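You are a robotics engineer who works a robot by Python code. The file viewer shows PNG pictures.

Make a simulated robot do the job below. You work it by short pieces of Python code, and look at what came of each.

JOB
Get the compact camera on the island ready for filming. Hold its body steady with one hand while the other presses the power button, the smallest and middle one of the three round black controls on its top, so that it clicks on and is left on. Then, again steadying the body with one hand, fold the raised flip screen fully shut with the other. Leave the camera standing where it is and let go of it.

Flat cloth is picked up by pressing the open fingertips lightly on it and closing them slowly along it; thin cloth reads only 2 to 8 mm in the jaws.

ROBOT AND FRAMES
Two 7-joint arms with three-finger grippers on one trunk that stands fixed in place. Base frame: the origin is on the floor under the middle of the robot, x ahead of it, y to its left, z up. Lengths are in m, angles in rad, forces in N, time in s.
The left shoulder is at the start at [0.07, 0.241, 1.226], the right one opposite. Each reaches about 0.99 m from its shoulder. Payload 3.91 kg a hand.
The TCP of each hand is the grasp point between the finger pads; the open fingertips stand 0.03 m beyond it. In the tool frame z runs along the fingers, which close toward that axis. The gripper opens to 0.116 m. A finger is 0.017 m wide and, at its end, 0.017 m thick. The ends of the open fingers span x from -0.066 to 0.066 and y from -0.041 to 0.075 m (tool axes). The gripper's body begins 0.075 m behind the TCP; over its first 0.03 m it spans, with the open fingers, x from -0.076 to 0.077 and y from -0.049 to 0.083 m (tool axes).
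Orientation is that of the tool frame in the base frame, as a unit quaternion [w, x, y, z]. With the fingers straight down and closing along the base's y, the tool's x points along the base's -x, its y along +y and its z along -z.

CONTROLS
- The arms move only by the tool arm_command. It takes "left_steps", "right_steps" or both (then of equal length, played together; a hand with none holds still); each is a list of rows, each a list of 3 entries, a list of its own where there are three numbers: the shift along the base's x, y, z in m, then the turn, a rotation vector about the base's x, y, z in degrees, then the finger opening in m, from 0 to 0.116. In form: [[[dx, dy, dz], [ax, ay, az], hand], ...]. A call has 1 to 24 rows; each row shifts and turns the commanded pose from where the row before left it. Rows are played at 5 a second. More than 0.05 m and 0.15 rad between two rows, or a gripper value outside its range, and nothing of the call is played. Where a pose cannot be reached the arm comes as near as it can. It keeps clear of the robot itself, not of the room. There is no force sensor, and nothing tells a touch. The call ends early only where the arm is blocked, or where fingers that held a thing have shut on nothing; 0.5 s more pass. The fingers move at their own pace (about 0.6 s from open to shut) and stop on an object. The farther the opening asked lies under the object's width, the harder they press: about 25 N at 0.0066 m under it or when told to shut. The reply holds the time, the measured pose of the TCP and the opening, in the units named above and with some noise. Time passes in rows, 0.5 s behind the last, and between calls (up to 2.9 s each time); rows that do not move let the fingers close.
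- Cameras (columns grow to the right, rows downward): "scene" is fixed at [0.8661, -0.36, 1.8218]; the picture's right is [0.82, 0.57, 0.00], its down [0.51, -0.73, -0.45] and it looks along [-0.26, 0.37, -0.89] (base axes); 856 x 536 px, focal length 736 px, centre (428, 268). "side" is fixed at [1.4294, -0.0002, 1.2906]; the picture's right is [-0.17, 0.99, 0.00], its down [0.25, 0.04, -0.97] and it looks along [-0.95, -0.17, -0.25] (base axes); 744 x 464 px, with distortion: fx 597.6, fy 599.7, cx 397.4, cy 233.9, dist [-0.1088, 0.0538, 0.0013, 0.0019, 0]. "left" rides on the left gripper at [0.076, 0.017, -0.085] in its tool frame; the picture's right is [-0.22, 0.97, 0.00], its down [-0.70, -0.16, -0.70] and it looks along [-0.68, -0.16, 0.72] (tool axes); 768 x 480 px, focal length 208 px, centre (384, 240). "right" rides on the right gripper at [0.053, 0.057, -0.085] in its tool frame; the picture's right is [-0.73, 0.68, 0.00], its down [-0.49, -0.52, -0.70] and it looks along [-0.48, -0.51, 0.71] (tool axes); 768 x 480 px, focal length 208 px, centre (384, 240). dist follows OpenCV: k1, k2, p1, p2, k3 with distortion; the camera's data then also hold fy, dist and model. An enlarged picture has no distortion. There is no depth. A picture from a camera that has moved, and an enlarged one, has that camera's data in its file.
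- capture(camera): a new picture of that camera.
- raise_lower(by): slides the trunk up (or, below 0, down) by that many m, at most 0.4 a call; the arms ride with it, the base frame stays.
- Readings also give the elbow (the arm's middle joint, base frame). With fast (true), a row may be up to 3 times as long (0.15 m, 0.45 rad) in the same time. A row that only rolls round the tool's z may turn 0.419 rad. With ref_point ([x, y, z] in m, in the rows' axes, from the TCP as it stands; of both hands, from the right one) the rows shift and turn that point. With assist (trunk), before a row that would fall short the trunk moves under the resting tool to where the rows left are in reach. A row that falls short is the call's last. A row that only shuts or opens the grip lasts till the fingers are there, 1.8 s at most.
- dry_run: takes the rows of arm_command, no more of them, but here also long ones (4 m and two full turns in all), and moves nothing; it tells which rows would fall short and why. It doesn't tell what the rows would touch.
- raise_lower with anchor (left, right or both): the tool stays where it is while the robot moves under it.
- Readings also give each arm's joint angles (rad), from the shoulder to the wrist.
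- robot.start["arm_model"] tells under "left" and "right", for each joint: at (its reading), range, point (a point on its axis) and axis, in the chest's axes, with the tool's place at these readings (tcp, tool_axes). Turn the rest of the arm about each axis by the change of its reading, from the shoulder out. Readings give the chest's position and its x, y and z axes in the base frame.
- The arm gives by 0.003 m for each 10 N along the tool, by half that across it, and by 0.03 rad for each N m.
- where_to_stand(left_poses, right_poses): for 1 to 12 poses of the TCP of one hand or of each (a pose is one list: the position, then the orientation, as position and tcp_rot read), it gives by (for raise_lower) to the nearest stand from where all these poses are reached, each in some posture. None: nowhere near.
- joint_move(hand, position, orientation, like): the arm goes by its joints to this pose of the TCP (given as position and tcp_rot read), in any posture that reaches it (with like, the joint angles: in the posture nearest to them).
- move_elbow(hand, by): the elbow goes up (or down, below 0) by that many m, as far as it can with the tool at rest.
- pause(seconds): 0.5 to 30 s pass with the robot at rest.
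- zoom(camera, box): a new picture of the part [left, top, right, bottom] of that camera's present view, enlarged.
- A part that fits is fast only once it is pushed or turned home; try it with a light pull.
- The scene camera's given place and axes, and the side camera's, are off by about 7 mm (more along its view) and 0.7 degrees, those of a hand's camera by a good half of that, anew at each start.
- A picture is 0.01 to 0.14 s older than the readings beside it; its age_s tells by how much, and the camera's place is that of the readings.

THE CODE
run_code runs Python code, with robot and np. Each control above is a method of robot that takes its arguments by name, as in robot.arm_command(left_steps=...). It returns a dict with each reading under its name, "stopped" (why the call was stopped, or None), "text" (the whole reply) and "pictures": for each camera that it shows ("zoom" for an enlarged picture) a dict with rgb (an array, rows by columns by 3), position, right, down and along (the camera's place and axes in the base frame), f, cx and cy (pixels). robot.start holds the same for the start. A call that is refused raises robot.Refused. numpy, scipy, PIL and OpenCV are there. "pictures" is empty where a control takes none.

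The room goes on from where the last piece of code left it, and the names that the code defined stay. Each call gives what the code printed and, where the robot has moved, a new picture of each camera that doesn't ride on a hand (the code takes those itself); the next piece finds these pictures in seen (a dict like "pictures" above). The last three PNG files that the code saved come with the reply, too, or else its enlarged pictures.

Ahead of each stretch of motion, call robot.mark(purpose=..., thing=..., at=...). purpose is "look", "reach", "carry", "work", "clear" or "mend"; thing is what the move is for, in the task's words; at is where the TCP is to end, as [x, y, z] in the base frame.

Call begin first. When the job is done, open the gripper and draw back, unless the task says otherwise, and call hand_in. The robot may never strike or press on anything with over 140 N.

Request:
begin()

```text
The code runs in /workdir/runs/start0.
clock: 0.0
left_position: [0.5873, 0.085, 1.2582]
left_tcp_rot: [0.0, -0.001, 1.0, 0.0]
left_width: 0.1158
left_joint angles: [2.777, 0.035, 0.415, 1.527, 0.267, -1.538, 0.881]
left_elbow: [0.2306, 0.2407, 1.5619]
right_position: [0.5881, -0.4007, 1.2482]
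right_tcp_rot: [-0.002, 0.0, 1.0, 0.001]
right_width: 0.116
right_joint angles: [2.335, 1.028, 1.145, 1.536, 1.096, 2.302, 2.772]
right_elbow: [0.2326, -0.5402, 1.3663]
trunk travel left (down, up): [-0.763, 0.077]
chest position: [0.0051, -0.0021, 1.2255]
chest axes: [[1.0, 0.0, -0.0038], [0.0, 1.0, 0.0015], [0.0038, -0.0015, 1.0]]
at 0 s; pictures: scene, side
```

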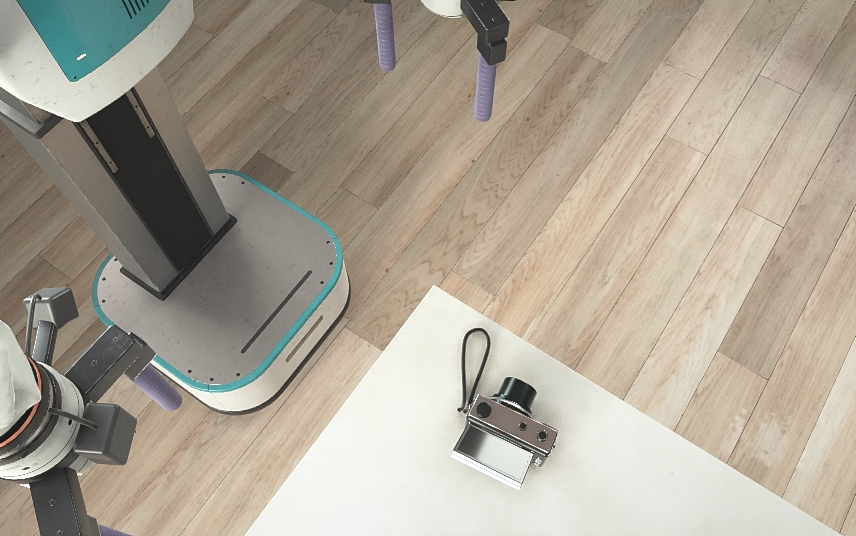

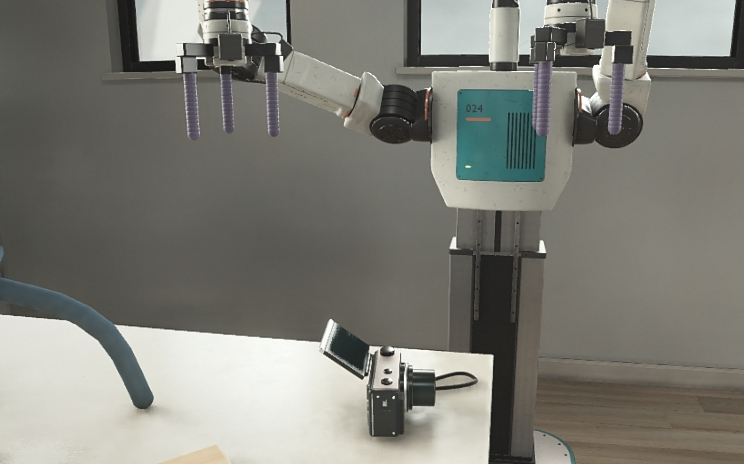

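```python
from PIL import Image
import json
print(robot.start.keys())
print(robot.start['arm_model'])
z1=robot.zoom(camera='scene',box=[430,360,590,500])
z2=robot.zoom(camera='side',box=[305,305,465,450])
for z in (z1,z2):
    p=z['pictures']['zoom']; print({k:(v if k!='rgb' else v.shape) for k,v in p.items()})
for c in ('scene','side'):
    p=robot.start['pictures'][c]; print({k:(v if k!='rgb' else v.shape) for k,v in p.items()})
```

```text
dict_keys(['stopped', 'text', 'clock', 'left_position', 'left_tcp_rot', 'left_width', 'left_joint angles', 'left_elbow', 'right_position', 'right_tcp_rot', 'right_width', 'right_joint angles', 'right_elbow', 'trunk travel left (down, up)', 'chest position', 'chest axes', 'pictures', 'arm_model'])
{'left': {'at': [2.77664, 0.03543, 0.41539, 1.52699, 0.26791, -1.53798, 0.88122], 'range': [[-1.15192, 2.96706], [-0.40143, 2.56563], [-2.56563, 2.56563], [0.03491, 2.51327], [-2.86234, 2.86234], [-2.86234, 2.86234], [-3.00197, 3.00197]], 'point': [[0.0654, 0.167, 0.0004], [0.0654, 0.2429, 0.0003], [0.1046, 0.247, 0.1041], [0.2241, 0.2434, 0.3362], [0.3436, 0.195, 0.3336], [0.5757, 0.0885, 0.2625], [0.5761, 0.0884, 0.2075]], 'axis': [[0.0, -1.0, 0.0015], [-0.9355, 0.0005, 0.3534], [-0.3532, -0.0369, -0.9348], [0.3661, 0.9141, -0.1744], [-0.8756, 0.4018, 0.2681], [-0.6714, -0.5498, 0.4969], [-0.0067, 0.0022, 1.0]], 'slides': [False, False, False, False, False, False, False], 'tcp': [0.5772, 0.088, 0.0375], 'tool_axes': [[-1.0, 0.0, -0.0067], [0.0, 1.0, -0.0022], [0.0067, -0.0022, -1.0]]}, 'right': {'at': [2.33455, 1.02713, 1.14494, 1.53589, 1.09589, 2.30244, 2.77211], 'range': [[-1.15192, 2.96706], [-0.40143, 2.56563], [-2.56563, 2.56563], [0.03491, 2.51327], [-2.86234, 2.86234], [-2.86234, 2.86234], [-3.00197, 3.00197]], 'point': [[0.0654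, -0.1632, 0.0009], [0.0654, -0.2391, 0.001], [0.1067, -0.3341, 0.041], [0.2307, -0.5403, 0.1423], [0.3491, -0.5136, 0.1857], [0.5772, -0.3966, 0.2534], [0.5776, -0.3967, 0.1984]], 'axis': [[0.0, -1.0, 0.0015], [0.6944, -0.0011, -0.7196], [0.3722, -0.8553, 0.3605], [-0.378, 0.2151, 0.9005], [0.8602, 0.4413, 0.2556], [0.3162, 0.8065, -0.4996], [0.0067, -0.0019, -1.0]], 'slides': [False, False, False, False, False, False, False], 'tcp': [0.5787, -0.3971, 0.0284], 'tool_axes': [[-1.0, 0.0002, -0.0067], [0.0002, 1.0, -0.0019], [0.0067, -0.0019, -1.0]]}}
{'position': array([ 0.8661, -0.36  ,  1.8218]), 'right': array([0.823, 0.568, 0.   ]), 'down': array([ 0.507 , -0.7346, -0.4509]), 'along': array([-0.2561,  0.3711, -0.8926]), 'f': 2819.1, 'cx': 114.1, 'cy': -352.2, 'age_s': 0.038, 'rgb': (536, 856, 3)}
{'position': array([ 1.4294e+00, -2.0000e-04,  1.2906e+00]), 'right': array([-0.1712,  0.9852,  0.    ]), 'down': array([ 0.2483,  0.0432, -0.9677]), 'along': array([-0.9534, -0.1657, -0.2521]), 'f': 1868.7, 'cx': 412.1, 'cy': -221.9, 'age_s': 0.019, 'rgb': (462, 744, 3)}
{'position': array([ 0.8661, -0.36  ,  1.8218]), 'right': array([0.823, 0.568, 0.   ]), 'down': array([ 0.507 , -0.7346, -0.4509]), 'along': array([-0.2561,  0.3711, -0.8926]), 'f': 736.3, 'cx': 428.0, 'cy': 268.0, 'age_s': 0.038, 'rgb': (536, 856, 3)}
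{'position': array([ 1.4294e+00, -2.0000e-04,  1.2906e+00]), 'right': array([-0.1712,  0.9852,  0.    ]), 'down': array([ 0.2483,  0.0432, -0.9677]), 'along': array([-0.9534, -0.1657, -0.2521]), 'f': 597.6, 'cx': 397.4, 'cy': 233.9, 'fy': 599.7, 'dist': array([-0.1088,  0.0538,  0.0013,  0.0019,  0.    ]), 'model': 'radial', 'age_s': 0.019, 'rgb': (464, 744, 3)}
at 0 s; pictures: 002_zoom.png, 003_zoom.png
```

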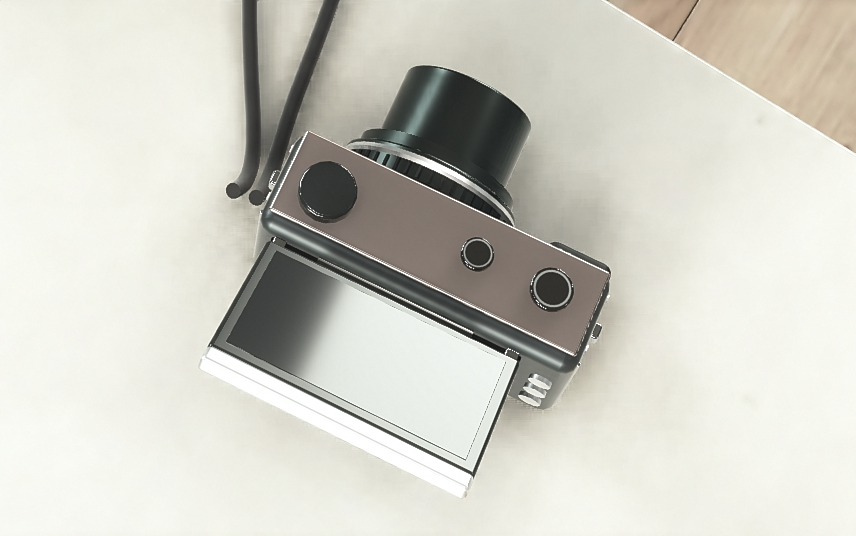

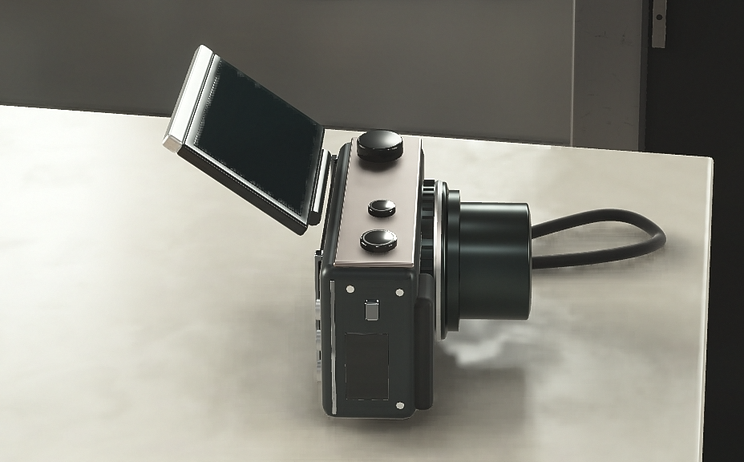

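```python
from scipy.spatial.transform import Rotation as Rot
import cv2
def ray(p,u,v):
    if 'dist' in p:
        K=np.array([[p['f'],0,p['cx']],[0,p['fy'],p['cy']],[0,0,1]])
        x,y=cv2.undistortPoints(np.array([[[u,v]]],float),K,np.array(p['dist']))[0,0]
    else:
        x=(u-p['cx'])/p['f'];y=(v-p['cy'])/p['f']
    d=np.array(p['along'])+x*np.array(p['right'])+y*np.array(p['down'])
    return np.array(p['position']),d/np.linalg.norm(d)
def tri(*obs):
    A=np.zeros((3,3));b=np.zeros(3);rs=[ray(*o) for o in obs]
    for o,d in rs:
        M=np.eye(3)-np.outer(d,d);A+=M;b+=M@o
    X=np.linalg.solve(A,b)
    return X,[round(float(np.linalg.norm(np.cross(X-o,d))),4) for o,d in rs]
def proj(p,X):
    d=np.array(X)-p['position'];z=d@p['along'];x=d@p['right']/z;y=d@p['down']/z
    if 'dist' in p:
        k1,k2,p1,p2,k3=p['dist'];r=x*x+y*y;c=1+k1*r+k2*r*r+k3*r**3
        x,y=x*c+2*p1*x*y+p2*(r+2*x*x),y*c+p1*(r+2*y*y)+2*p2*x*y
        return np.array([p['cx']+p['f']*x,p['cy']+p['fy']*y])
    return np.array([p['cx']+p['f']*x,p['cy']+p['f']*y])
def onz(p,u,v,z):
    o,d=ray(p,u,v);return o+d*(z-o[2])/d[2]
np.set_printoptions(precision=4,suppress=True,linewidth=150)
S0=z1['pictures']['zoom'];D0=z2['pictures']['zoom']
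pts={'power':((478,252),(382,205)),'shutter':((552,287),(378,236)),'dial':((327,189),(380,139)),
'top_near_back':((574,354),(334,263)),'top_near_front':((610,272),(414,265)),'top_far_front':((308,131),(421,139)),'top_far_back':((272,208),(353,138)),
'scr_tip_near':((467,488),(166,138)),'scr_tip_far':((204,357),(202,45)),'scr_hinge_near':((517,360),(306,226)),'scr_hinge_far':((274,241),(325,126))}
for k,(a,b) in pts.items(): print(k,*tri((S0,*a),(D0,*b)))
SS=robot.start['pictures']['scene'];DD=robot.start['pictures']['side']
print('corner',tri((SS,435,285),(DD,493,355)))
print('Lf1',tri((SS,483,120),(DD,617,134)))
print('Lf',tri((SS,388,70),(DD,541,134)))
for c in('left','right'):
    p=robot.capture(camera=c)['pictures'][c];Image.fromarray(p['rgb']).save(c+'.png');globals()[c+'0']=p
    print({k:(v if k!='rgb' else v.shape) for k,v in p.items()})
```

```text
power [ 0.831  -0.1146  0.9741] [0.0005, 0.0005]
shutter [ 0.855  -0.1114  0.9749] [0.0006, 0.0006]
dial [ 0.7828 -0.1247  0.9763] [0.0004, 0.0004]
top_near_back [ 0.8706 -0.1239  0.9719] [0.0003, 0.0003]
top_near_front [ 0.8671 -0.0966  0.9719] [0.0007, 0.0007]
top_far_front [ 0.7675 -0.1111  0.9703] [0.0007, 0.0007]
top_far_back [ 0.7715 -0.1376  0.9703] [0.0004, 0.0004]
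scr_tip_near [ 0.8646 -0.1837  1.0102] [0.0001, 0.0001]
scr_tip_far [ 0.7834 -0.1948  1.0099] [0.0003, 0.0003]
scr_hinge_near [ 0.8575 -0.1366  0.9776] [0.0003, 0.0003]
scr_hinge_far [ 0.7783 -0.1475  0.9777] [0.0001, 0.0001]
corner (array([0.6264, 0.003 , 0.9046]), [0.0021, 0.0021])
Lf1 (array([0.6348, 0.115 , 1.2053]), [0.036, 0.036])
Lf (array([0.5228, 0.0598, 1.2142]), [0.0031, 0.0031])
{'position': array([0.5106, 0.1023, 1.3421]), 'right': array([0.2243, 0.9745, 0.0015]), 'down': array([ 0.6958, -0.1613,  0.6999]), 'along': array([ 0.6823, -0.1559, -0.7143]), 'f': 208.4, 'cx': 384.0, 'cy': 240.0, 'age_s': 0.025, 'rgb': (480, 768, 3)}
{'position': array([ 0.535 , -0.3434,  1.3324]), 'right': array([ 0.7313,  0.682 , -0.0005]), 'down': array([ 0.4889, -0.5238,  0.6976]), 'along': array([ 0.4755, -0.5104, -0.7164]), 'f': 208.4, 'cx': 384.0, 'cy': 240.0, 'age_s': 0.018, 'rgb': (480, 768, 3)}
at 0 s; pictures: left.png, right.png
```

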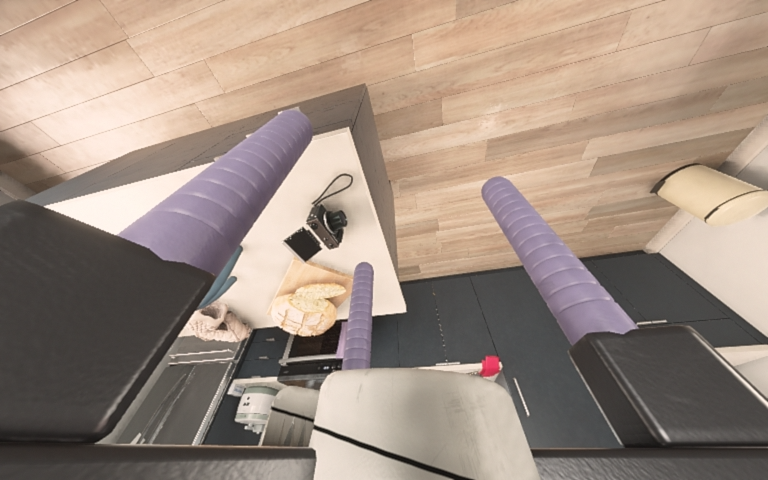

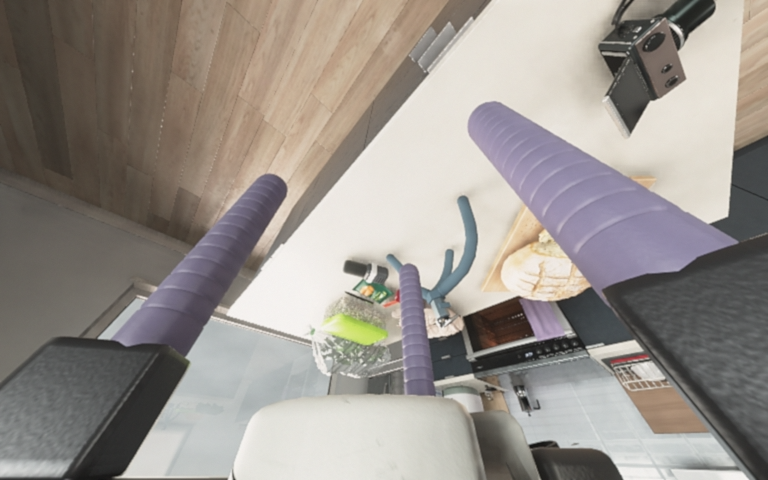

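```python
def zoom(c,box,name=None):
    p=robot.zoom(camera=c,box=[int(b) for b in box])['pictures']['zoom']
    if name: Image.fromarray(p['rgb']).save(name+'.png')
    return p
R0=zoom('right',[570,0,750,145],'a')
L0=zoom('left',[265,190,375,270],'b')
G0=zoom('side',[150,0,320,150],'c')
```

```text
at 0 s; pictures: a.png, b.png, c.png
```

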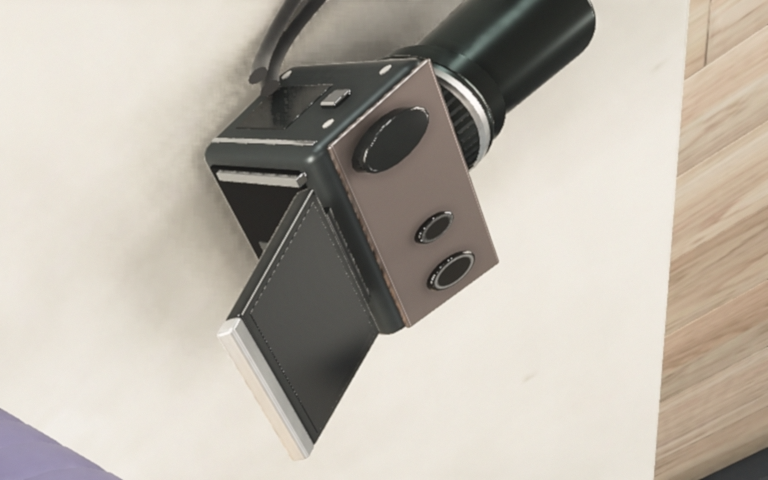

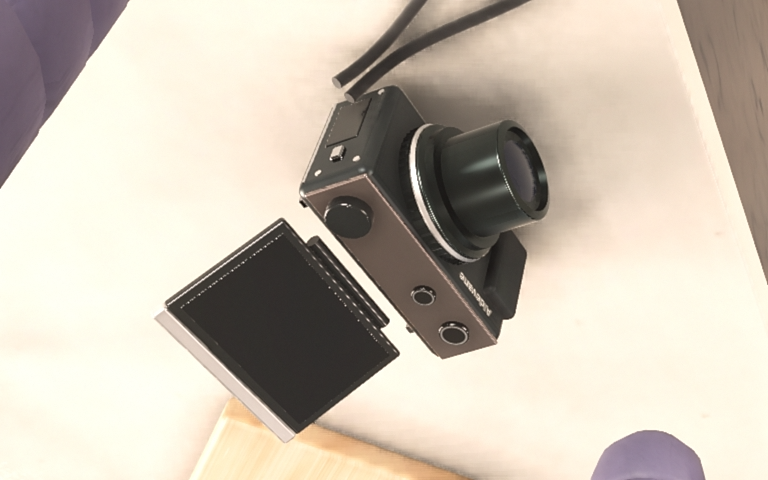

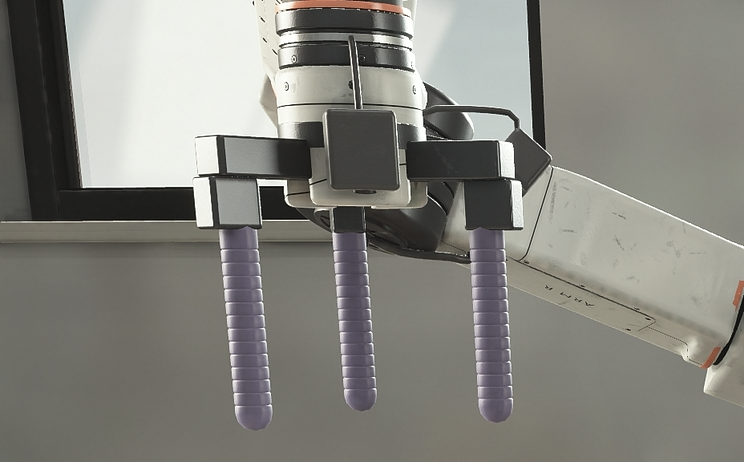

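```python
S1=zoom('scene',[445,385,570,463],'a')
D1=zoom('side',[345,340,445,402],'b')
D2=zoom('side',[345,380,445,442],'c')
```

```text
at 0 s; pictures: a.png, b.png, c.png
```

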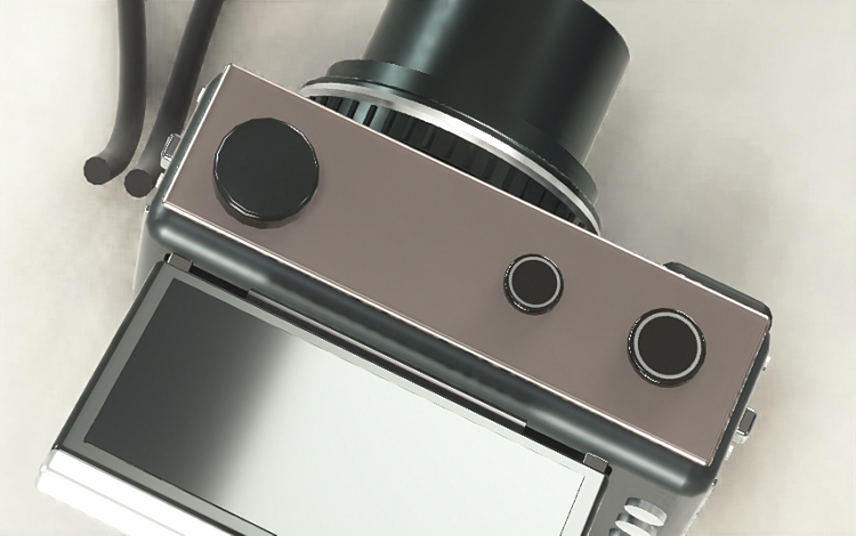

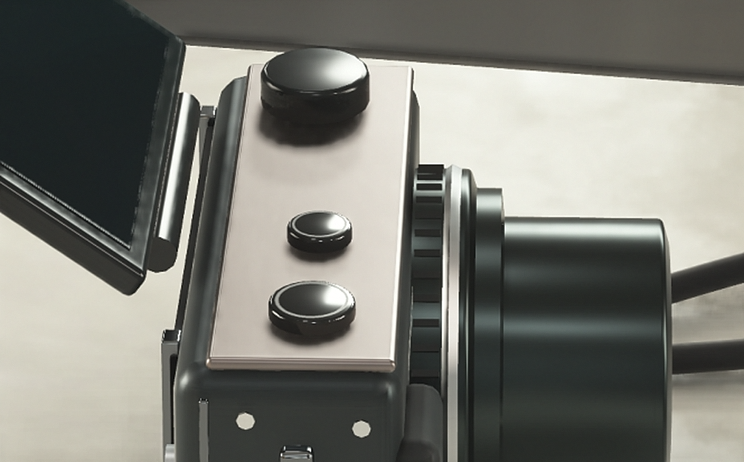

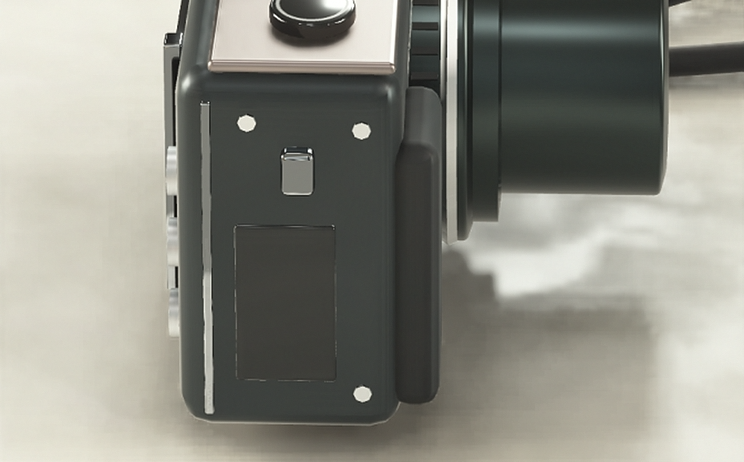

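```python
def Rq(q): return Rot.from_quat([q[1],q[2],q[3],q[0]]).as_matrix()
def qR(R):
    q=Rot.from_matrix(R).as_quat();return [q[3],q[0],q[1],q[2]]
def tips_tool(w,z=0.0215):
    r=w/2+0.0085
    return np.array([[0,r,z],[r*.8660,-r/2,z],[-r*.8660,-r/2,z]])
def tips(st,h,z=0.0215):
    return np.array(st[h+'_position'])+tips_tool(st[h+'_width'],z)@Rq(st[h+'_tcp_rot']).T
st0=robot.start
def draw(p,X,name,col=(255,0,0),rad=None):
    im=np.ascontiguousarray(p['rgb']).copy()
    for x in X:
        u=proj(p,x)
        if np.all(np.abs(u)<5000):
            c=tuple(int(round(a*16)) for a in u)
            cv2.circle(im,c,24,col,-1,cv2.LINE_AA,4)
            if rad: cv2.circle(im,c,int(16*p['f']*rad/((x-p['position'])@p['along'])),col,1,cv2.LINE_AA,4)
    Image.fromarray(im).save(name+'.png')
G1=zoom('side',[510,60,650,150]);G2=zoom('scene',[350,20,520,130])
draw(G0,tips(st0,'right'),'a',rad=.0085);draw(G1,tips(st0,'left'),'b',rad=.0085);draw(G2,tips(st0,'left'),'c',rad=.0085)
for p,h in((G0,'right'),(G1,'left'),(G2,'left'),(left0,'left'),(right0,'right')): print([proj(p,x) for x in tips(st0,h)])
```

```text
[array([491.0135, 384.0252]), array([355.0898, 373.9682]), array([247.1394, 391.0023])]
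[array([547.5188, 316.5481]), array([156.1149, 299.4606]), array([181.9658, 327.1208])]
[array([672.851 ,  48.5507]), array([191.7482, 222.8657]), array([648.3372, 468.3661])]
[array([496.7648, 190.603 ]), array([286.2898, 127.0585]), array([361.1728, 273.1308])]
[array([481.8394, 126.0287]), array([270.731 , 190.4358]), array([406.9139, 272.8456])]
at 0 s; pictures: a.png, b.png, c.png
```

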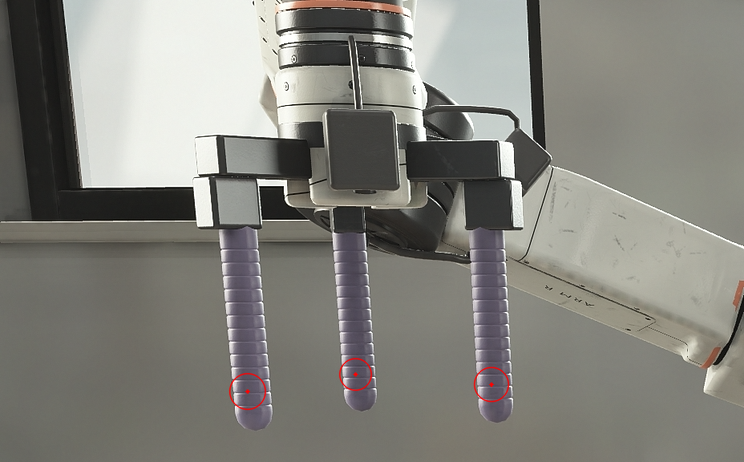

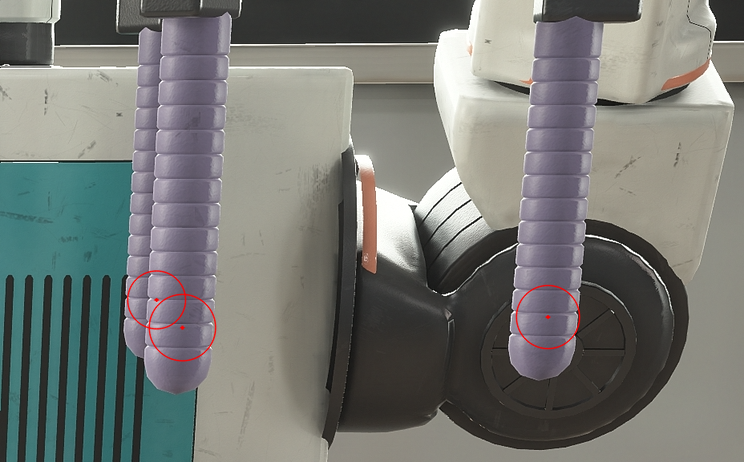

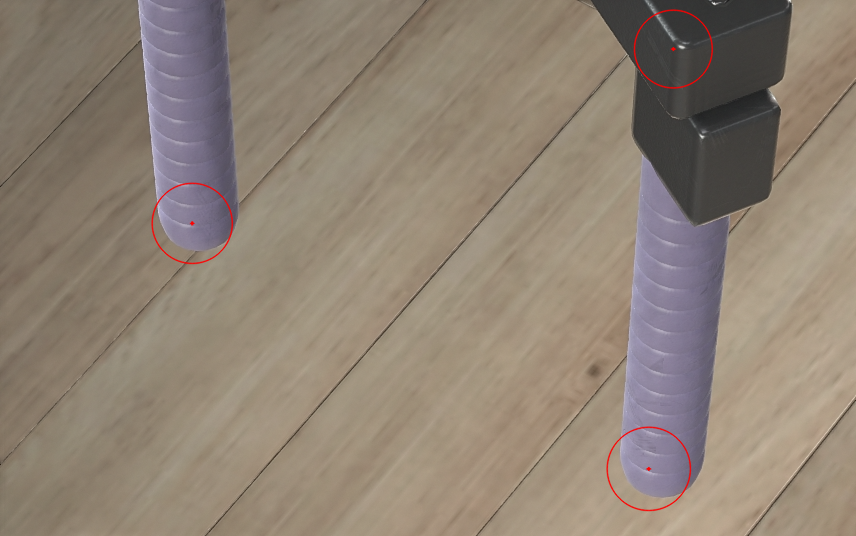

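```python
HZ={}
for h,p in(('left',left0),('right',right0)):
    for i,x in enumerate(tips(st0,h)):
        u=proj(p,x);HZ[h,i]=zoom(h,[u[0]-48,u[1]-36,u[0]+48,u[1]+36])
for i,n in enumerate('abc'):
    draw(HZ['left',i],[tips(st0,'left')[i]],n);print(proj(HZ['left',i],tips(st0,'left')[i]),HZ['left',i]['position'],HZ['left',i]['along'])
```

```text
[389.0471 243.9943] [0.5106 0.1023 1.3421] [ 0.6823 -0.1559 -0.7143]
[385.9144 240.3747] [0.5106 0.1023 1.3421] [ 0.6823 -0.1559 -0.7143]
[385.1223 240.8664] [0.5106 0.1023 1.3421] [ 0.6823 -0.1559 -0.7143]
at 0 s; pictures: a.png, b.png, c.png
```

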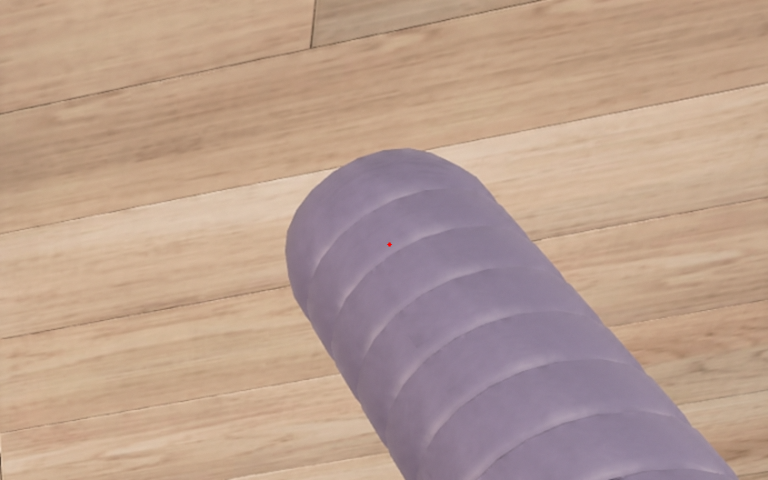

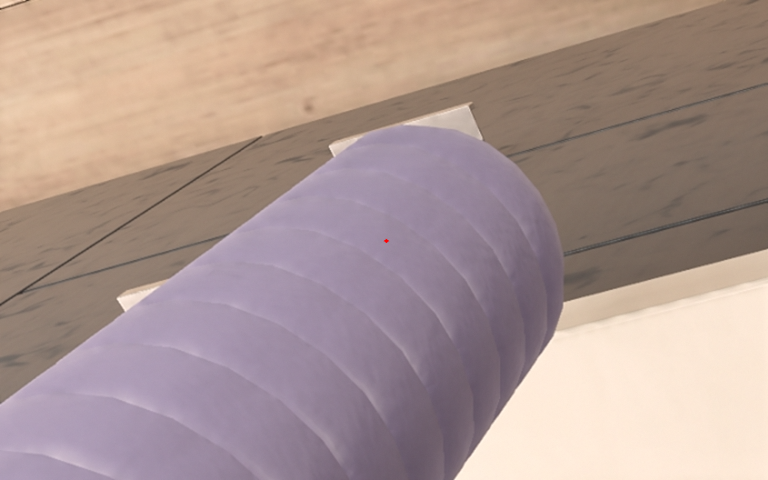

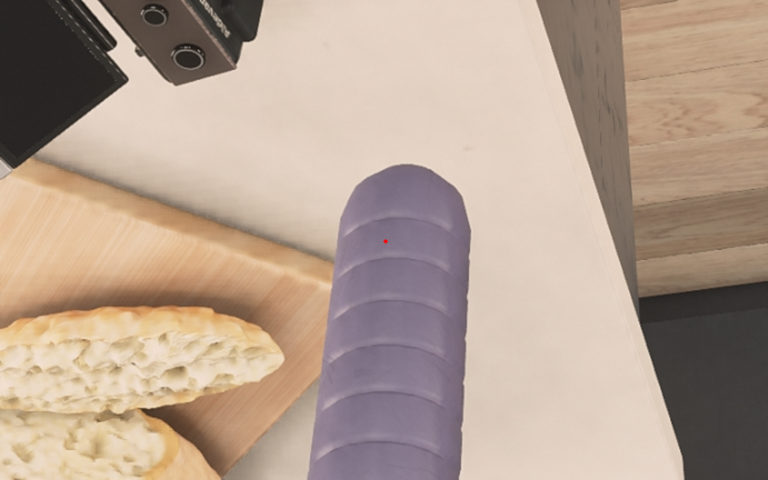

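```python
from scipy.optimize import least_squares
def outline(p,step=6):
    im=cv2.GaussianBlur(p['rgb'].astype(np.float32),(0,0),0.8)
    m=((im[...,2]-im[...,1]>6)&(im[...,0]>im[...,1]-3)).astype(np.uint8)
    m=cv2.morphologyEx(m,cv2.MORPH_OPEN,np.ones((3,3)));m=cv2.morphologyEx(m,cv2.MORPH_CLOSE,np.ones((5,5)))
    cs,_=cv2.findContours(m,cv2.RETR_EXTERNAL,cv2.CHAIN_APPROX_NONE)
    P=[c[::step,0] for c in cs if cv2.contourArea(c)>400]
    if not P: return np.zeros((0,2))
    P=np.vstack(P).astype(float);H,W=m.shape
    return P[(P[:,0]>3)&(P[:,1]>3)&(P[:,0]<W-4)&(P[:,1]<H-4)]+0.5
def corr(p,c):
    B=np.array([p['right'],p['down'],p['along']]).T
    B2=B@Rot.from_rotvec(c[3:]).as_matrix()
    q=dict(p);q['position']=p['position']+B@c[:3];q['right'],q['down'],q['along']=B2.T
    return q
def rays(p,P):
    d=p['along']+np.outer((P[:,0]-p['cx'])/p['f'],p['right'])+np.outer((P[:,1]-p['cy'])/p['f'],p['down'])
    return d/np.linalg.norm(d,axis=1)[:,None]
def capres(p,P,st,h,full=False):
    d=rays(p,P);o=p['position'];A=tips(st,h);a=-Rq(st[h+'_tcp_rot'])[:,2]
    out=[];ss=[]
    for t in A:
        w=t-o;wp=w-d*(d@w)[:,None];ap=a-d*(d@a)[:,None]
        s=np.clip(-(wp*ap).sum(1)/(ap*ap).sum(1),0,0.1)
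        out.append(np.linalg.norm(wp+ap*s[:,None],axis=1));ss.append(s)
    out=np.array(out);k=out.argmin(0);r=out.min(0)-0.0085
    return (r,np.array(ss)[k,np.arange(len(k))]) if full else r
SIL=[]
for cam,p,h in [('side',G0,'right'),('side',G1,'left'),('scene',G2,'left'),('left',left0,'left'),('right',right0,'right')]+[(h,HZ[h,i],h) for h,i in HZ]+[('scene',zoom('scene',[110,350,210,420]),'right')]:
    SIL.append([cam,p,h,st0,outline(p)])
OBS={'power':[('scene',S1,535,280),('side',D1,320,225),('left',L0,423,296),('right',R0,436,227)],
'shutter':[('scene',S1,668,343),('side',D1,311,299),('left',L0,454,334),('right',R0,454,269)],
'dial':[('scene',S1,266,170),('side',D1,315,70),('left',L0,346,220),('right',R0,395,139)],
'nb':[('scene',S1,708,465),('side',D1,208,359),('left',L0,443,359),('right',R0,409,327)],
'nf':[('scene',S1,771,319),('side',D1,394,362),('left',L0,497,343),('right',R0,499,262)],
'ff':[('scene',S1,230,64),('side',D1,413,67),('left',L0,366,176),('right',R0,430,59)],
'fb':[('scene',S1,164,203),('side',D1,249,65),('left',L0,304,196),('right',R0,330,149)],
'corner':[('scene',SS,435,285),('side',DD,493,355),('left',left0,348.5,127.5)]}
CAMS=['scene','side','left','right']
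CC={c:np.zeros(6) for c in CAMS};CC['side'][3]=0.0
def bundle(gate=None):
    names=list(OBS)
    x0=np.concatenate([CC[c] for c in CAMS]+[tri(*[(corr(o[1],CC[o[0]]),o[2],o[3]) for o in OBS[n]])[0] for n in names]+[np.zeros(len(SIL))])
    sil=[]
    for cam,p,h,st,P in SIL:
        r,s=capres(corr(p,CC[cam]),P,st,h,True)
        k=(s<0.06)&(np.abs(r)<(gate or 0.015));sil.append(P[k])
    def res(x):
        C={c:x[6*i:6*i+6] for i,c in enumerate(CAMS)};R=[]
        for c in CAMS:
            k=1 if c in('scene','side') else .55
            R.append(C[c]/(k*np.array([.005,.005,.008,.008,.008,.008])))
        for j,n in enumerate(names):
            X=x[24+3*j:27+3*j]
            for cam,p,u,v in OBS[n]:
                q=corr(p,C[cam]);sg=np.hypot(1.0,0.0003*q['f']/((X-q['position'])@q['along']))
                R.append((proj(q,X)-[u,v])/sg)
        b=x[24+3*len(names):]
        for (cam,p,h,st,_),P,bb in zip(SIL,sil,b):
            if len(P)==0: continue
            r=(capres(corr(p,C[cam]),P,st,h)-bb)/0.0004
            R.append(np.sign(r)*np.sqrt(2*(np.sqrt(1+r*r)-1))*np.sqrt(min(1,12/len(P))))
        R.append(b/0.0004)
        return np.concatenate(R)
    s=least_squares(res,x0,x_scale=0.005)
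    for i,c in enumerate(CAMS): CC[c]=s.x[6*i:6*i+6]
    cov=np.sqrt(np.diag(np.linalg.inv(s.jac.T@s.jac)))
    return {n:s.x[24+3*j:27+3*j] for j,n in enumerate(names)},s.cost,cov[24:27],s.x[24+3*len(names):]
bundle();PT,cost,sd,b=bundle(0.002)
print(cost,sd,b);[print(k,v) for k,v in {**CC,**PT}.items()]
draw(corr(G0,CC['side']),tips(st0,'right'),'a',rad=.0085);draw(corr(G1,CC['side']),tips(st0,'left'),'b',rad=.0085);draw(corr(G2,CC['scene']),tips(st0,'left'),'c',rad=.0085)
```

```text
45.0542609133947 [0.0007 0.0005 0.0006] [-0.001  -0.0004 -0.0002 -0.0006 -0.0005 -0.0002 -0.0001 -0.0003 -0.0002 -0.0001 -0.0001 -0.0001]
scene [ 0.0005  0.0041  0.0083  0.0049 -0.0052  0.0075]
side [ 0.0006 -0.0031 -0.0065  0.0065 -0.0022  0.0029]
left [-0.0018  0.0006 -0.0037  0.0005 -0.0021 -0.0013]
right [-0.     -0.0005  0.0027 -0.0017 -0.0081 -0.003 ]
power [ 0.8249 -0.1177  0.9773]
shutter [ 0.8486 -0.1143  0.9774]
dial [ 0.7777 -0.1277  0.9806]
nb [ 0.8644 -0.127   0.9747]
nf [ 0.8607 -0.1     0.9748]
ff [ 0.7625 -0.1139  0.9754]
fb [ 0.7665 -0.1411  0.9755]
corner [0.6188 0.0022 0.9061]
at 0 s; pictures: a.png, b.png, c.png
```

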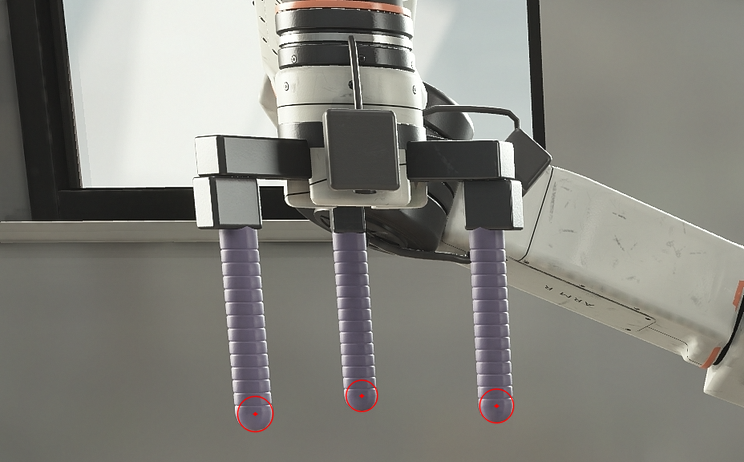

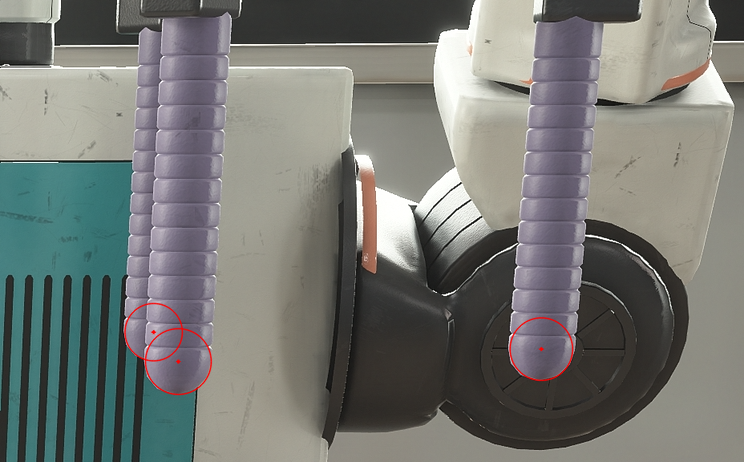

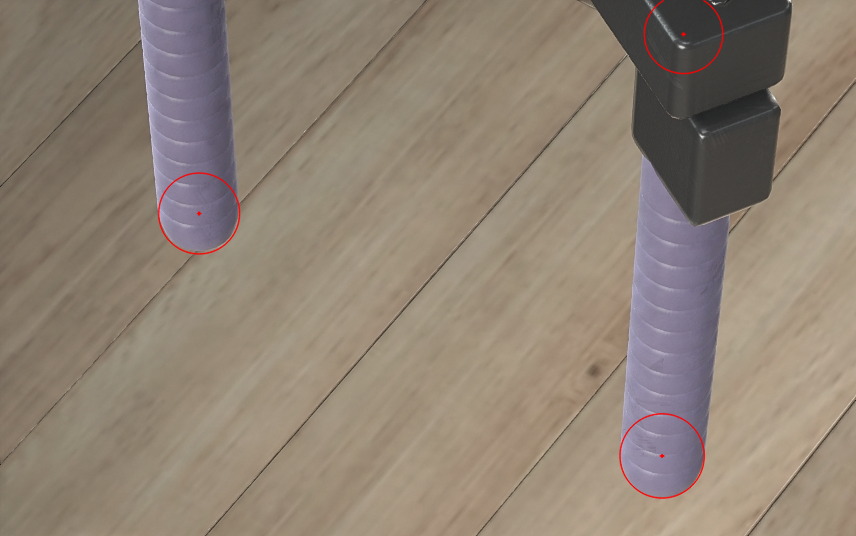

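```python
O=(PT['nb']+PT['nf']+PT['ff']+PT['fb'])/4
U=PT['nb']+PT['nf']-PT['ff']-PT['fb'];U[2]=0;U/=np.linalg.norm(U);F=np.array([-U[1],U[0],0]);Wv=np.array([0,0,1.])
RO=np.array([U,F,Wv]).T
toO=lambda X:(np.array(X)-O)@RO
toB=lambda x:O+np.array(x)@RO.T
print(O,np.degrees(np.arctan2(U[1],U[0])))
for k,v in PT.items(): print(k,toO(v)*1000)
cS0,cS1=corr(S0,CC['scene']),corr(S1,CC['scene']);cD0,cD1,cD2=[corr(p,CC['side']) for p in(D0,D1,D2)];cL0=corr(L0,CC['left']);cR0=corr(R0,CC['right'])
def T(n,*o):
    X,e=tri(*o);print(n,np.round(toO(X)*1000,1),e)
def onpl(p,u,v,ax,val):
    o,d=ray(p,u,v);o=toO(o);d=d@RO;return np.round((o+d*(val/1000-o[ax])/d[ax])*1000,1)
T('lug+',(cS1,747,424),(cD2,297,155))
T('lug-',(cS1,171,149),(cL0,336,155),(cR0,339,99))
T('rail+ top',(cS1,596,462),(cD1,171,335),(cL0,410,330))
T('rail- top',(cS1,180,262),(cD1,207,110),(cR0,302,181))
T('scr hinge+',(cS1,609,475),(cD1,146,270),(cL0,399,353))
T('scr hinge-',(cS1,165,262),(cD1,186,43),(cL0,284,221))
T('scr tip+ top',(cS0,470,480),(cD0,168,135),(cL0,288,442),(cR0,306,460))
T('scr tip- top',(cS0,206,354),(cD0,202,44),(cL0,156,316),(cR0,231,333))
T('strap1',(cS1,97,170),(cL0,337,83))
T('strap2',(cS1,138,183),(cL0,349,97))
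T('strap loop',(corr(SS,CC['scene']),478,329),(cD0,660,238))
for n,p,uv,ax,val in [('bot back',cD2,(183,420),0,51),('bot front',cD2,(398,420),0,51),('back top',cD2,(177,90),0,49),('front top',cD2,(406,90),0,49),('grip front',cD2,(440,160),0,48),('grip bot',cD2,(438,402),0,48),
 ('lens tip top',cD1,(665,219),0,-10),('lens tip bot',cD2,(664,193),0,-10),('ring top',cD1,(475,168),0,-10),('ring bot',cD2,(468,240),0,-10),('ring2 top',cD1,(503,188),0,-10),('ring2 bot',cD2,(499,220),0,-10),
 ('hinge end',cD1,(160,254),0,22),('scr low corner',cD1,(128,295),0,34),('scr tip low',cD0,(163,144),0,34),('scr tip low2',cD0,(177,153),0,34),
 ('lensL',cS0,(408,72),2,-34),('lensR',cS0,(531,128),2,-34),('ringL',cL0,(425,123),1,24),('ringR',cL0,(483,260),1,24),('ringRs',cS1,(602,228),1,24),('ringLs',cS1,(300,92),1,24),
 ('end-',cS1,(148,215),2,-5),('end+',cS1,(716,485),2,-5),('end-f',cS1,(205,92),2,-5),('end+f',cS1,(769,345),2,-5),('gripL',cS1,(668,262),2,-10),('gripL2',cL0,(488,300),1,22),('gripL3',cL0,(511,231),1,22),('hingeL',cS1,(248,292),2,0),('hingeR',cS1,(526,425),2,0),('rail bot',cR0,(216,176),1,-21),('bot corner',cR0,(205,155),1,-17)]:
    print(n,onpl(p,*uv,ax,val))
```

```text
[ 0.8135 -0.1205  0.9751] 8.122643295208002
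power [11.7061  1.1536  2.2112]
shutter [35.6382  1.213   2.3411]
dial [-36.5116  -2.0456   5.4843]
nb [ 49.4312 -13.6273  -0.3515]
nf [49.6063 13.6273 -0.33  ]
ff [-49.5387  13.7843   0.2818]
fb [-49.4988 -13.7843   0.3997]
corner [-175.4386  148.9678  -69.0287]
lug+ [ 53.1  -0.7 -13.4] [0.0002, 0.0002]
lug- [-53.7  -0.5 -13.5] [0.0001, 0.0001, 0.0002]
rail+ top [ 32.9 -20.4  -5.3] [0.0002, 0.0002, 0.0002]
rail- top [-43.1 -20.4  -4.8] [0.0004, 0.0002, 0.0003]
scr hinge+ [ 34.8 -24.1   6. ] [0.0005, 0.0003, 0.0004]
scr hinge- [-45.1 -24.1   6.1] [0.0002, 0.0001, 0.0002]
scr tip+ top [ 35.6 -71.1  40.2] [0.0017, 0.0009, 0.0008, 0.0013]
scr tip- top [-44.9 -71.2  40.8] [0.0008, 0.0004, 0.0007, 0.001]
strap1 [-66.5  -0.7 -45. ] [0.0003, 0.0003]
strap2 [-59.1   0.2 -44.7] [0.0, 0.0]
strap loop [-92.6 114.1 -64.9] [0.0001, 0.0001]
bot back [ 51.  -18.3 -59.4]
bot front [ 51.   14.3 -58.8]
back top [ 49.  -18.5  -5.2]
front top [49.  15.6 -4.8]
grip front [ 48.   20.6 -16.8]
grip bot [ 48.   20.3 -57.6]
lens tip top [-10.   55.3  -7.2]
lens tip bot [-10.   56.2 -55.7]
ring top [-10.   24.9   1.3]
ring bot [-10.   24.  -64.9]
ring2 top [-10.   29.3  -2.1]
ring2 bot [-10.   29.1 -61.1]
hinge end [ 22.  -22.9   2.2]
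scr low corner [ 34.  -26.7   1.7]
scr tip low [ 34.  -74.1  36.1]
scr tip low2 [ 34.  -69.4  32.7]
lensL [-31.7  56.2 -34. ]
lensR [ 10.9  56.3 -34. ]
ringL [-39.2  24.  -40.7]
ringR [ 15.3  24.  -14.4]
ringRs [ 18.4  24.  -28.4]
ringLs [-39.1  24.  -31.1]
end- [-51.7 -15.1  -5. ]
end+ [ 52. -15.  -5.]
end-f [-52.    8.7  -5. ]
end+f [51.2 10.6 -5. ]
gripL [ 30.7  17.8 -10. ]
gripL2 [26.8 22.  -2.2]
gripL3 [ 31.6  22.  -50.9]
hingeL [-30.7 -21.    0. ]
hingeR [ 19.8 -21.1   0. ]
rail bot [-42.6 -21.  -49.5]
bot corner [-48.1 -17.  -59.3]
at 0 s; pictures: none, as the robot has not moved
```

```python
cDD=corr(DD,CC['side']);cr0=corr(right0,CC['right']);cl0=corr(left0,CC['left'])
print('blue tip',tri((cDD,143,400),(cr0,463,201)),'blue bend',tri((cDD,90,318),(cr0,470,252)),'blue',tri((cDD,0,290),(cr0,440,290)),'board',tri((cDD,217,446),(cl0,292,260)))
def unit(v): v=np.array(v,float);return v/np.linalg.norm(v)
def dirv(a): a=np.radians(a);return np.array([np.cos(a),np.sin(a),0])
def spheres(h,w):
    S=[];r=w/2+.0085
    for a in(90,-30,210):
        for z in np.linspace(.0215,-.06,9):S.append([*(dirv(a)*r+[0,0,z]),.0085])
        S.append([*(dirv(a)*r+[0,0,-.074]),.02])
        for q in(.04,.055,.073):S.append([*(dirv(a)*q+[0,0,-.094]),.017])
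    for z in np.linspace(-.1,-.24,8):S.append([0,0,z,.045])
    for a in((12.6,180) if h=='left' else(47,150)):S.append([*(dirv(a)*.086+[0,0,-.097]),.027])
    return np.array(S)
def place(h,w,p,R):
    S=spheres(h,w);return S[:,:3]@R.T+p,S[:,3]
def gap(a,b): return (np.linalg.norm(a[0][:,None]-b[0][None],axis=2)-a[1][:,None]-b[1][None]).min()
def leftgrip(al,A,B):
    A=np.array(A)/1e3;B=np.array(B)/1e3;p=unit(B-A);al=np.radians(al)
    h=unit([p[1],-p[0],0]);a=h*np.cos(al)-np.array([0,0,np.sin(al)]);a=unit(a-p*(a@p));t=np.cross(a,p)
    R=np.array([p,t,a]).T@np.array([dirv(120),dirv(210),[0,0,1]])
    r=np.linalg.norm(B-A)/np.sqrt(3)
    return toB((A+B)/2+t*r/2-a*.0215),RO@R,2*(r-.0085)
def rightR(lean,az,fa):
    l=np.radians(lean);a=-(dirv(az)*np.sin(l)+np.array([0,0,np.cos(l)]));d=dirv(az)*np.cos(l)-np.array([0,0,np.sin(l)])
    return RO@np.array([d,np.cross(a,d),a]).T@np.array([dirv(fa),dirv(fa+90),[0,0,1]])
R0r=Rq(st0['right_tcp_rot']);R0l=Rq(st0['left_tcp_rot'])
ang=lambda A,B:np.degrees(Rot.from_matrix(A@B.T).magnitude())
for al in(22,26,30):
    pL,RL,wL=leftgrip(al,(-55,-26.4,-10.5),(-44,24.1,-10.5));SL=place('left',wL,pL,RL)
    print('al',al,pL,wL,'low',(SL[0][:,2]-SL[1]).min(),'turn',ang(RL,R0l))
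    for fa in(-30,210):
      for lean,az in((30,225),(30,240),(35,240),(35,250),(40,240),(40,250)):
        R=rightR(lean,az,fa);p=toB([.0117,.0012,.009])-R@(dirv(fa)*.0098+[0,0,.0215])
        print('  ',fa,lean,az,'gap',round(gap(SL,place('right',.003,p,R)),3),'reach',round(np.linalg.norm(p-R[:,2]*.225-[.07,-.241,1.226]),3),'turn',round(ang(R,R0r)))
```

```text
blue tip (array([ 0.852 , -0.4222,  0.9213]), [0.0003, 0.0003]) blue bend (array([ 0.8799, -0.4585,  1.0384]), [0.0007, 0.0007]) blue (array([ 0.9014, -0.558 ,  1.0736]), [0.0006, 0.0006]) board (array([ 0.9272, -0.2865,  0.9258]), [0.0026, 0.0026])
al 22 [ 0.7504 -0.1276  0.9865] 0.04267970062480766 low 0.9197200691089451 turn 72.15073675996027
   -30 30 225 gap -0.016 reach 0.687 turn 38
   -30 30 240 gap -0.003 reach 0.713 turn 48
   -30 35 240 gap 0.002 reach 0.706 turn 51
   -30 35 250 gap 0.02 reach 0.728 turn 59
   -30 40 240 gap 0.007 reach 0.7 turn 55
   -30 40 250 gap 0.019 reach 0.726 turn 62
   210 30 225 gap 0.017 reach 0.687 turn 100
   210 30 240 gap 0.021 reach 0.713 turn 86
   210 35 240 gap 0.02 reach 0.706 turn 88
   210 35 250 gap 0.02 reach 0.728 turn 79
   210 40 240 gap 0.018 reach 0.7 turn 89
   210 40 250 gap 0.019 reach 0.726 turn 81
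al 26 [ 0.7519 -0.1277  0.9874] 0.04267970062480766 low 0.9291823950663448 turn 68.46190655789557
   -30 30 225 gap -0.022 reach 0.687 turn 38
   -30 30 240 gap -0.008 reach 0.713 turn 48
   -30 35 240 gap -0.002 reach 0.706 turn 51
   -30 35 250 gap 0.017 reach 0.728 turn 59
   -30 40 240 gap 0.002 reach 0.7 turn 55
   -30 40 250 gap 0.016 reach 0.726 turn 62
   210 30 225 gap 0.015 reach 0.687 turn 100
   210 30 240 gap 0.018 reach 0.713 turn 86
   210 35 240 gap 0.018 reach 0.706 turn 88
   210 35 250 gap 0.018 reach 0.728 turn 79
   210 40 240 gap 0.016 reach 0.7 turn 89
   210 40 250 gap 0.016 reach 0.726 turn 81
al 30 [ 0.7535 -0.1278  0.9883] 0.04267970062480766 low 0.9386856562551018 turn 64.80529089552755
   -30 30 225 gap -0.026 reach 0.687 turn 38
   -30 30 240 gap -0.012 reach 0.713 turn 48
   -30 35 240 gap -0.005 reach 0.706 turn 51
   -30 35 250 gap 0.013 reach 0.728 turn 59
   -30 40 240 gap -0.002 reach 0.7 turn 55
   -30 40 250 gap 0.015 reach 0.726 turn 62
   210 30 225 gap 0.011 reach 0.687 turn 100
   210 30 240 gap 0.014 reach 0.713 turn 86
   210 35 240 gap 0.014 reach 0.706 turn 88
   210 35 250 gap 0.016 reach 0.728 turn 79
   210 40 240 gap 0.01 reach 0.7 turn 89
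   210 40 250 gap 0.015 reach 0.726 turn 81
at 0 s; pictures: none, as the robot has not moved
```

```python
zoom('side',[500,0,660,100],'a')
_sp=spheres
def spheres(h,w):
    S=_sp(h,w);S[-1,:3]=dirv(150)*.08+[0,0,-.095];return S
for al in(22,24):
    pL,RL,wL=leftgrip(al,(-55,-26.4,-10.5),(-44,24.1,-10.5));SL=place('left',wL,pL,RL)
    for fa in(-30,-40,-50):
      for lean,az in((35,240),(35,245),(35,250),(40,245),(40,250)):
        R=rightR(lean,az,fa);p=toB([.0117,.0012,.009])-R@(dirv(-30)*.0098+[0,0,.0215])
        SR=place('right',.003,p,R);k=SR[1]>.01
        print(al,fa,lean,az,'gap',round(gap(SL,SR),3),round(gap(SL,(SR[0][k],SR[1][k])),3),'reach',round(np.linalg.norm(p-R[:,2]*.225-[.07,-.241,1.226]),3),'turn',round(ang(R,R0r)),np.round(toO(p+tips_tool(.0026)@R.T)*1e3).tolist())
```

```text
22 -30 35 240 gap 0.002 0.002 reach 0.706 turn 51 [[10.0, 16.0, 17.0], [12.0, 1.0, 9.0], [25.0, 7.0, 17.0]]
22 -30 35 245 gap 0.011 0.011 reach 0.717 turn 55 [[9.0, 16.0, 17.0], [12.0, 1.0, 9.0], [24.0, 9.0, 17.0]]
22 -30 35 250 gap 0.02 0.021 reach 0.728 turn 59 [[8.0, 15.0, 17.0], [12.0, 1.0, 9.0], [24.0, 10.0, 17.0]]
22 -30 40 245 gap 0.016 0.016 reach 0.713 turn 58 [[9.0, 15.0, 18.0], [12.0, 1.0, 9.0], [24.0, 8.0, 18.0]]
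22 -30 40 250 gap 0.019 0.025 reach 0.726 turn 62 [[8.0, 15.0, 18.0], [12.0, 1.0, 9.0], [24.0, 9.0, 18.0]]
22 -40 35 240 gap -0.004 -0.004 reach 0.708 turn 45 [[13.0, 15.0, 18.0], [12.0, 1.0, 9.0], [26.0, 5.0, 16.0]]
22 -40 35 245 gap 0.003 0.003 reach 0.719 turn 48 [[12.0, 15.0, 18.0], [12.0, 1.0, 9.0], [26.0, 6.0, 16.0]]
22 -40 35 250 gap 0.012 0.012 reach 0.73 turn 51 [[11.0, 15.0, 18.0], [12.0, 1.0, 9.0], [26.0, 7.0, 16.0]]
22 -40 40 245 gap 0.008 0.008 reach 0.715 turn 52 [[12.0, 15.0, 19.0], [12.0, 1.0, 9.0], [26.0, 6.0, 17.0]]
22 -40 40 250 gap 0.017 0.017 reach 0.727 turn 55 [[10.0, 15.0, 19.0], [12.0, 1.0, 9.0], [25.0, 7.0, 17.0]]
22 -50 35 240 gap -0.003 -0.003 reach 0.709 turn 39 [[16.0, 15.0, 19.0], [12.0, 1.0, 9.0], [27.0, 2.0, 15.0]]
22 -50 35 245 gap 0.002 0.002 reach 0.72 turn 42 [[15.0, 15.0, 19.0], [12.0, 1.0, 9.0], [27.0, 4.0, 15.0]]
22 -50 35 250 gap 0.008 0.008 reach 0.732 turn 45 [[14.0, 15.0, 19.0], [12.0, 1.0, 9.0], [27.0, 5.0, 15.0]]
22 -50 40 245 gap 0.004 0.004 reach 0.716 turn 46 [[14.0, 14.0, 20.0], [12.0, 1.0, 9.0], [27.0, 3.0, 16.0]]
22 -50 40 250 gap 0.012 0.012 reach 0.729 turn 49 [[13.0, 14.0, 20.0], [12.0, 1.0, 9.0], [27.0, 5.0, 16.0]]
24 -30 35 240 gap -0.0 -0.0 reach 0.706 turn 51 [[10.0, 16.0, 17.0], [12.0, 1.0, 9.0], [25.0, 7.0, 17.0]]
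24 -30 35 245 gap 0.009 0.009 reach 0.717 turn 55 [[9.0, 16.0, 17.0], [12.0, 1.0, 9.0], [24.0, 9.0, 17.0]]
24 -30 35 250 gap 0.018 0.018 reach 0.728 turn 59 [[8.0, 15.0, 17.0], [12.0, 1.0, 9.0], [24.0, 10.0, 17.0]]
24 -30 40 245 gap 0.014 0.014 reach 0.713 turn 58 [[9.0, 15.0, 18.0], [12.0, 1.0, 9.0], [24.0, 8.0, 18.0]]
24 -30 40 250 gap 0.017 0.023 reach 0.726 turn 62 [[8.0, 15.0, 18.0], [12.0, 1.0, 9.0], [24.0, 9.0, 18.0]]
24 -40 35 240 gap -0.008 -0.008 reach 0.708 turn 45 [[13.0, 15.0, 18.0], [12.0, 1.0, 9.0], [26.0, 5.0, 16.0]]
24 -40 35 245 gap 0.0 0.0 reach 0.719 turn 48 [[12.0, 15.0, 18.0], [12.0, 1.0, 9.0], [26.0, 6.0, 16.0]]
24 -40 35 250 gap 0.009 0.009 reach 0.73 turn 51 [[11.0, 15.0, 18.0], [12.0, 1.0, 9.0], [26.0, 7.0, 16.0]]
24 -40 40 245 gap 0.006 0.006 reach 0.715 turn 52 [[12.0, 15.0, 19.0], [12.0, 1.0, 9.0], [26.0, 6.0, 17.0]]
24 -40 40 250 gap 0.015 0.015 reach 0.727 turn 55 [[10.0, 15.0, 19.0], [12.0, 1.0, 9.0], [25.0, 7.0, 17.0]]
24 -50 35 240 gap -0.008 -0.008 reach 0.709 turn 39 [[16.0, 15.0, 19.0], [12.0, 1.0, 9.0], [27.0, 2.0, 15.0]]
24 -50 35 245 gap -0.003 -0.003 reach 0.72 turn 42 [[15.0, 15.0, 19.0], [12.0, 1.0, 9.0], [27.0, 4.0, 15.0]]
24 -50 35 250 gap 0.004 0.004 reach 0.732 turn 45 [[14.0, 15.0, 19.0], [12.0, 1.0, 9.0], [27.0, 5.0, 15.0]]
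24 -50 40 245 gap 0.0 0.0 reach 0.716 turn 46 [[14.0, 14.0, 20.0], [12.0, 1.0, 9.0], [27.0, 3.0, 16.0]]
24 -50 40 250 gap 0.009 0.009 reach 0.729 turn 49 [[13.0, 14.0, 20.0], [12.0, 1.0, 9.0], [27.0, 5.0, 16.0]]
at 0 s; pictures: a.png
```

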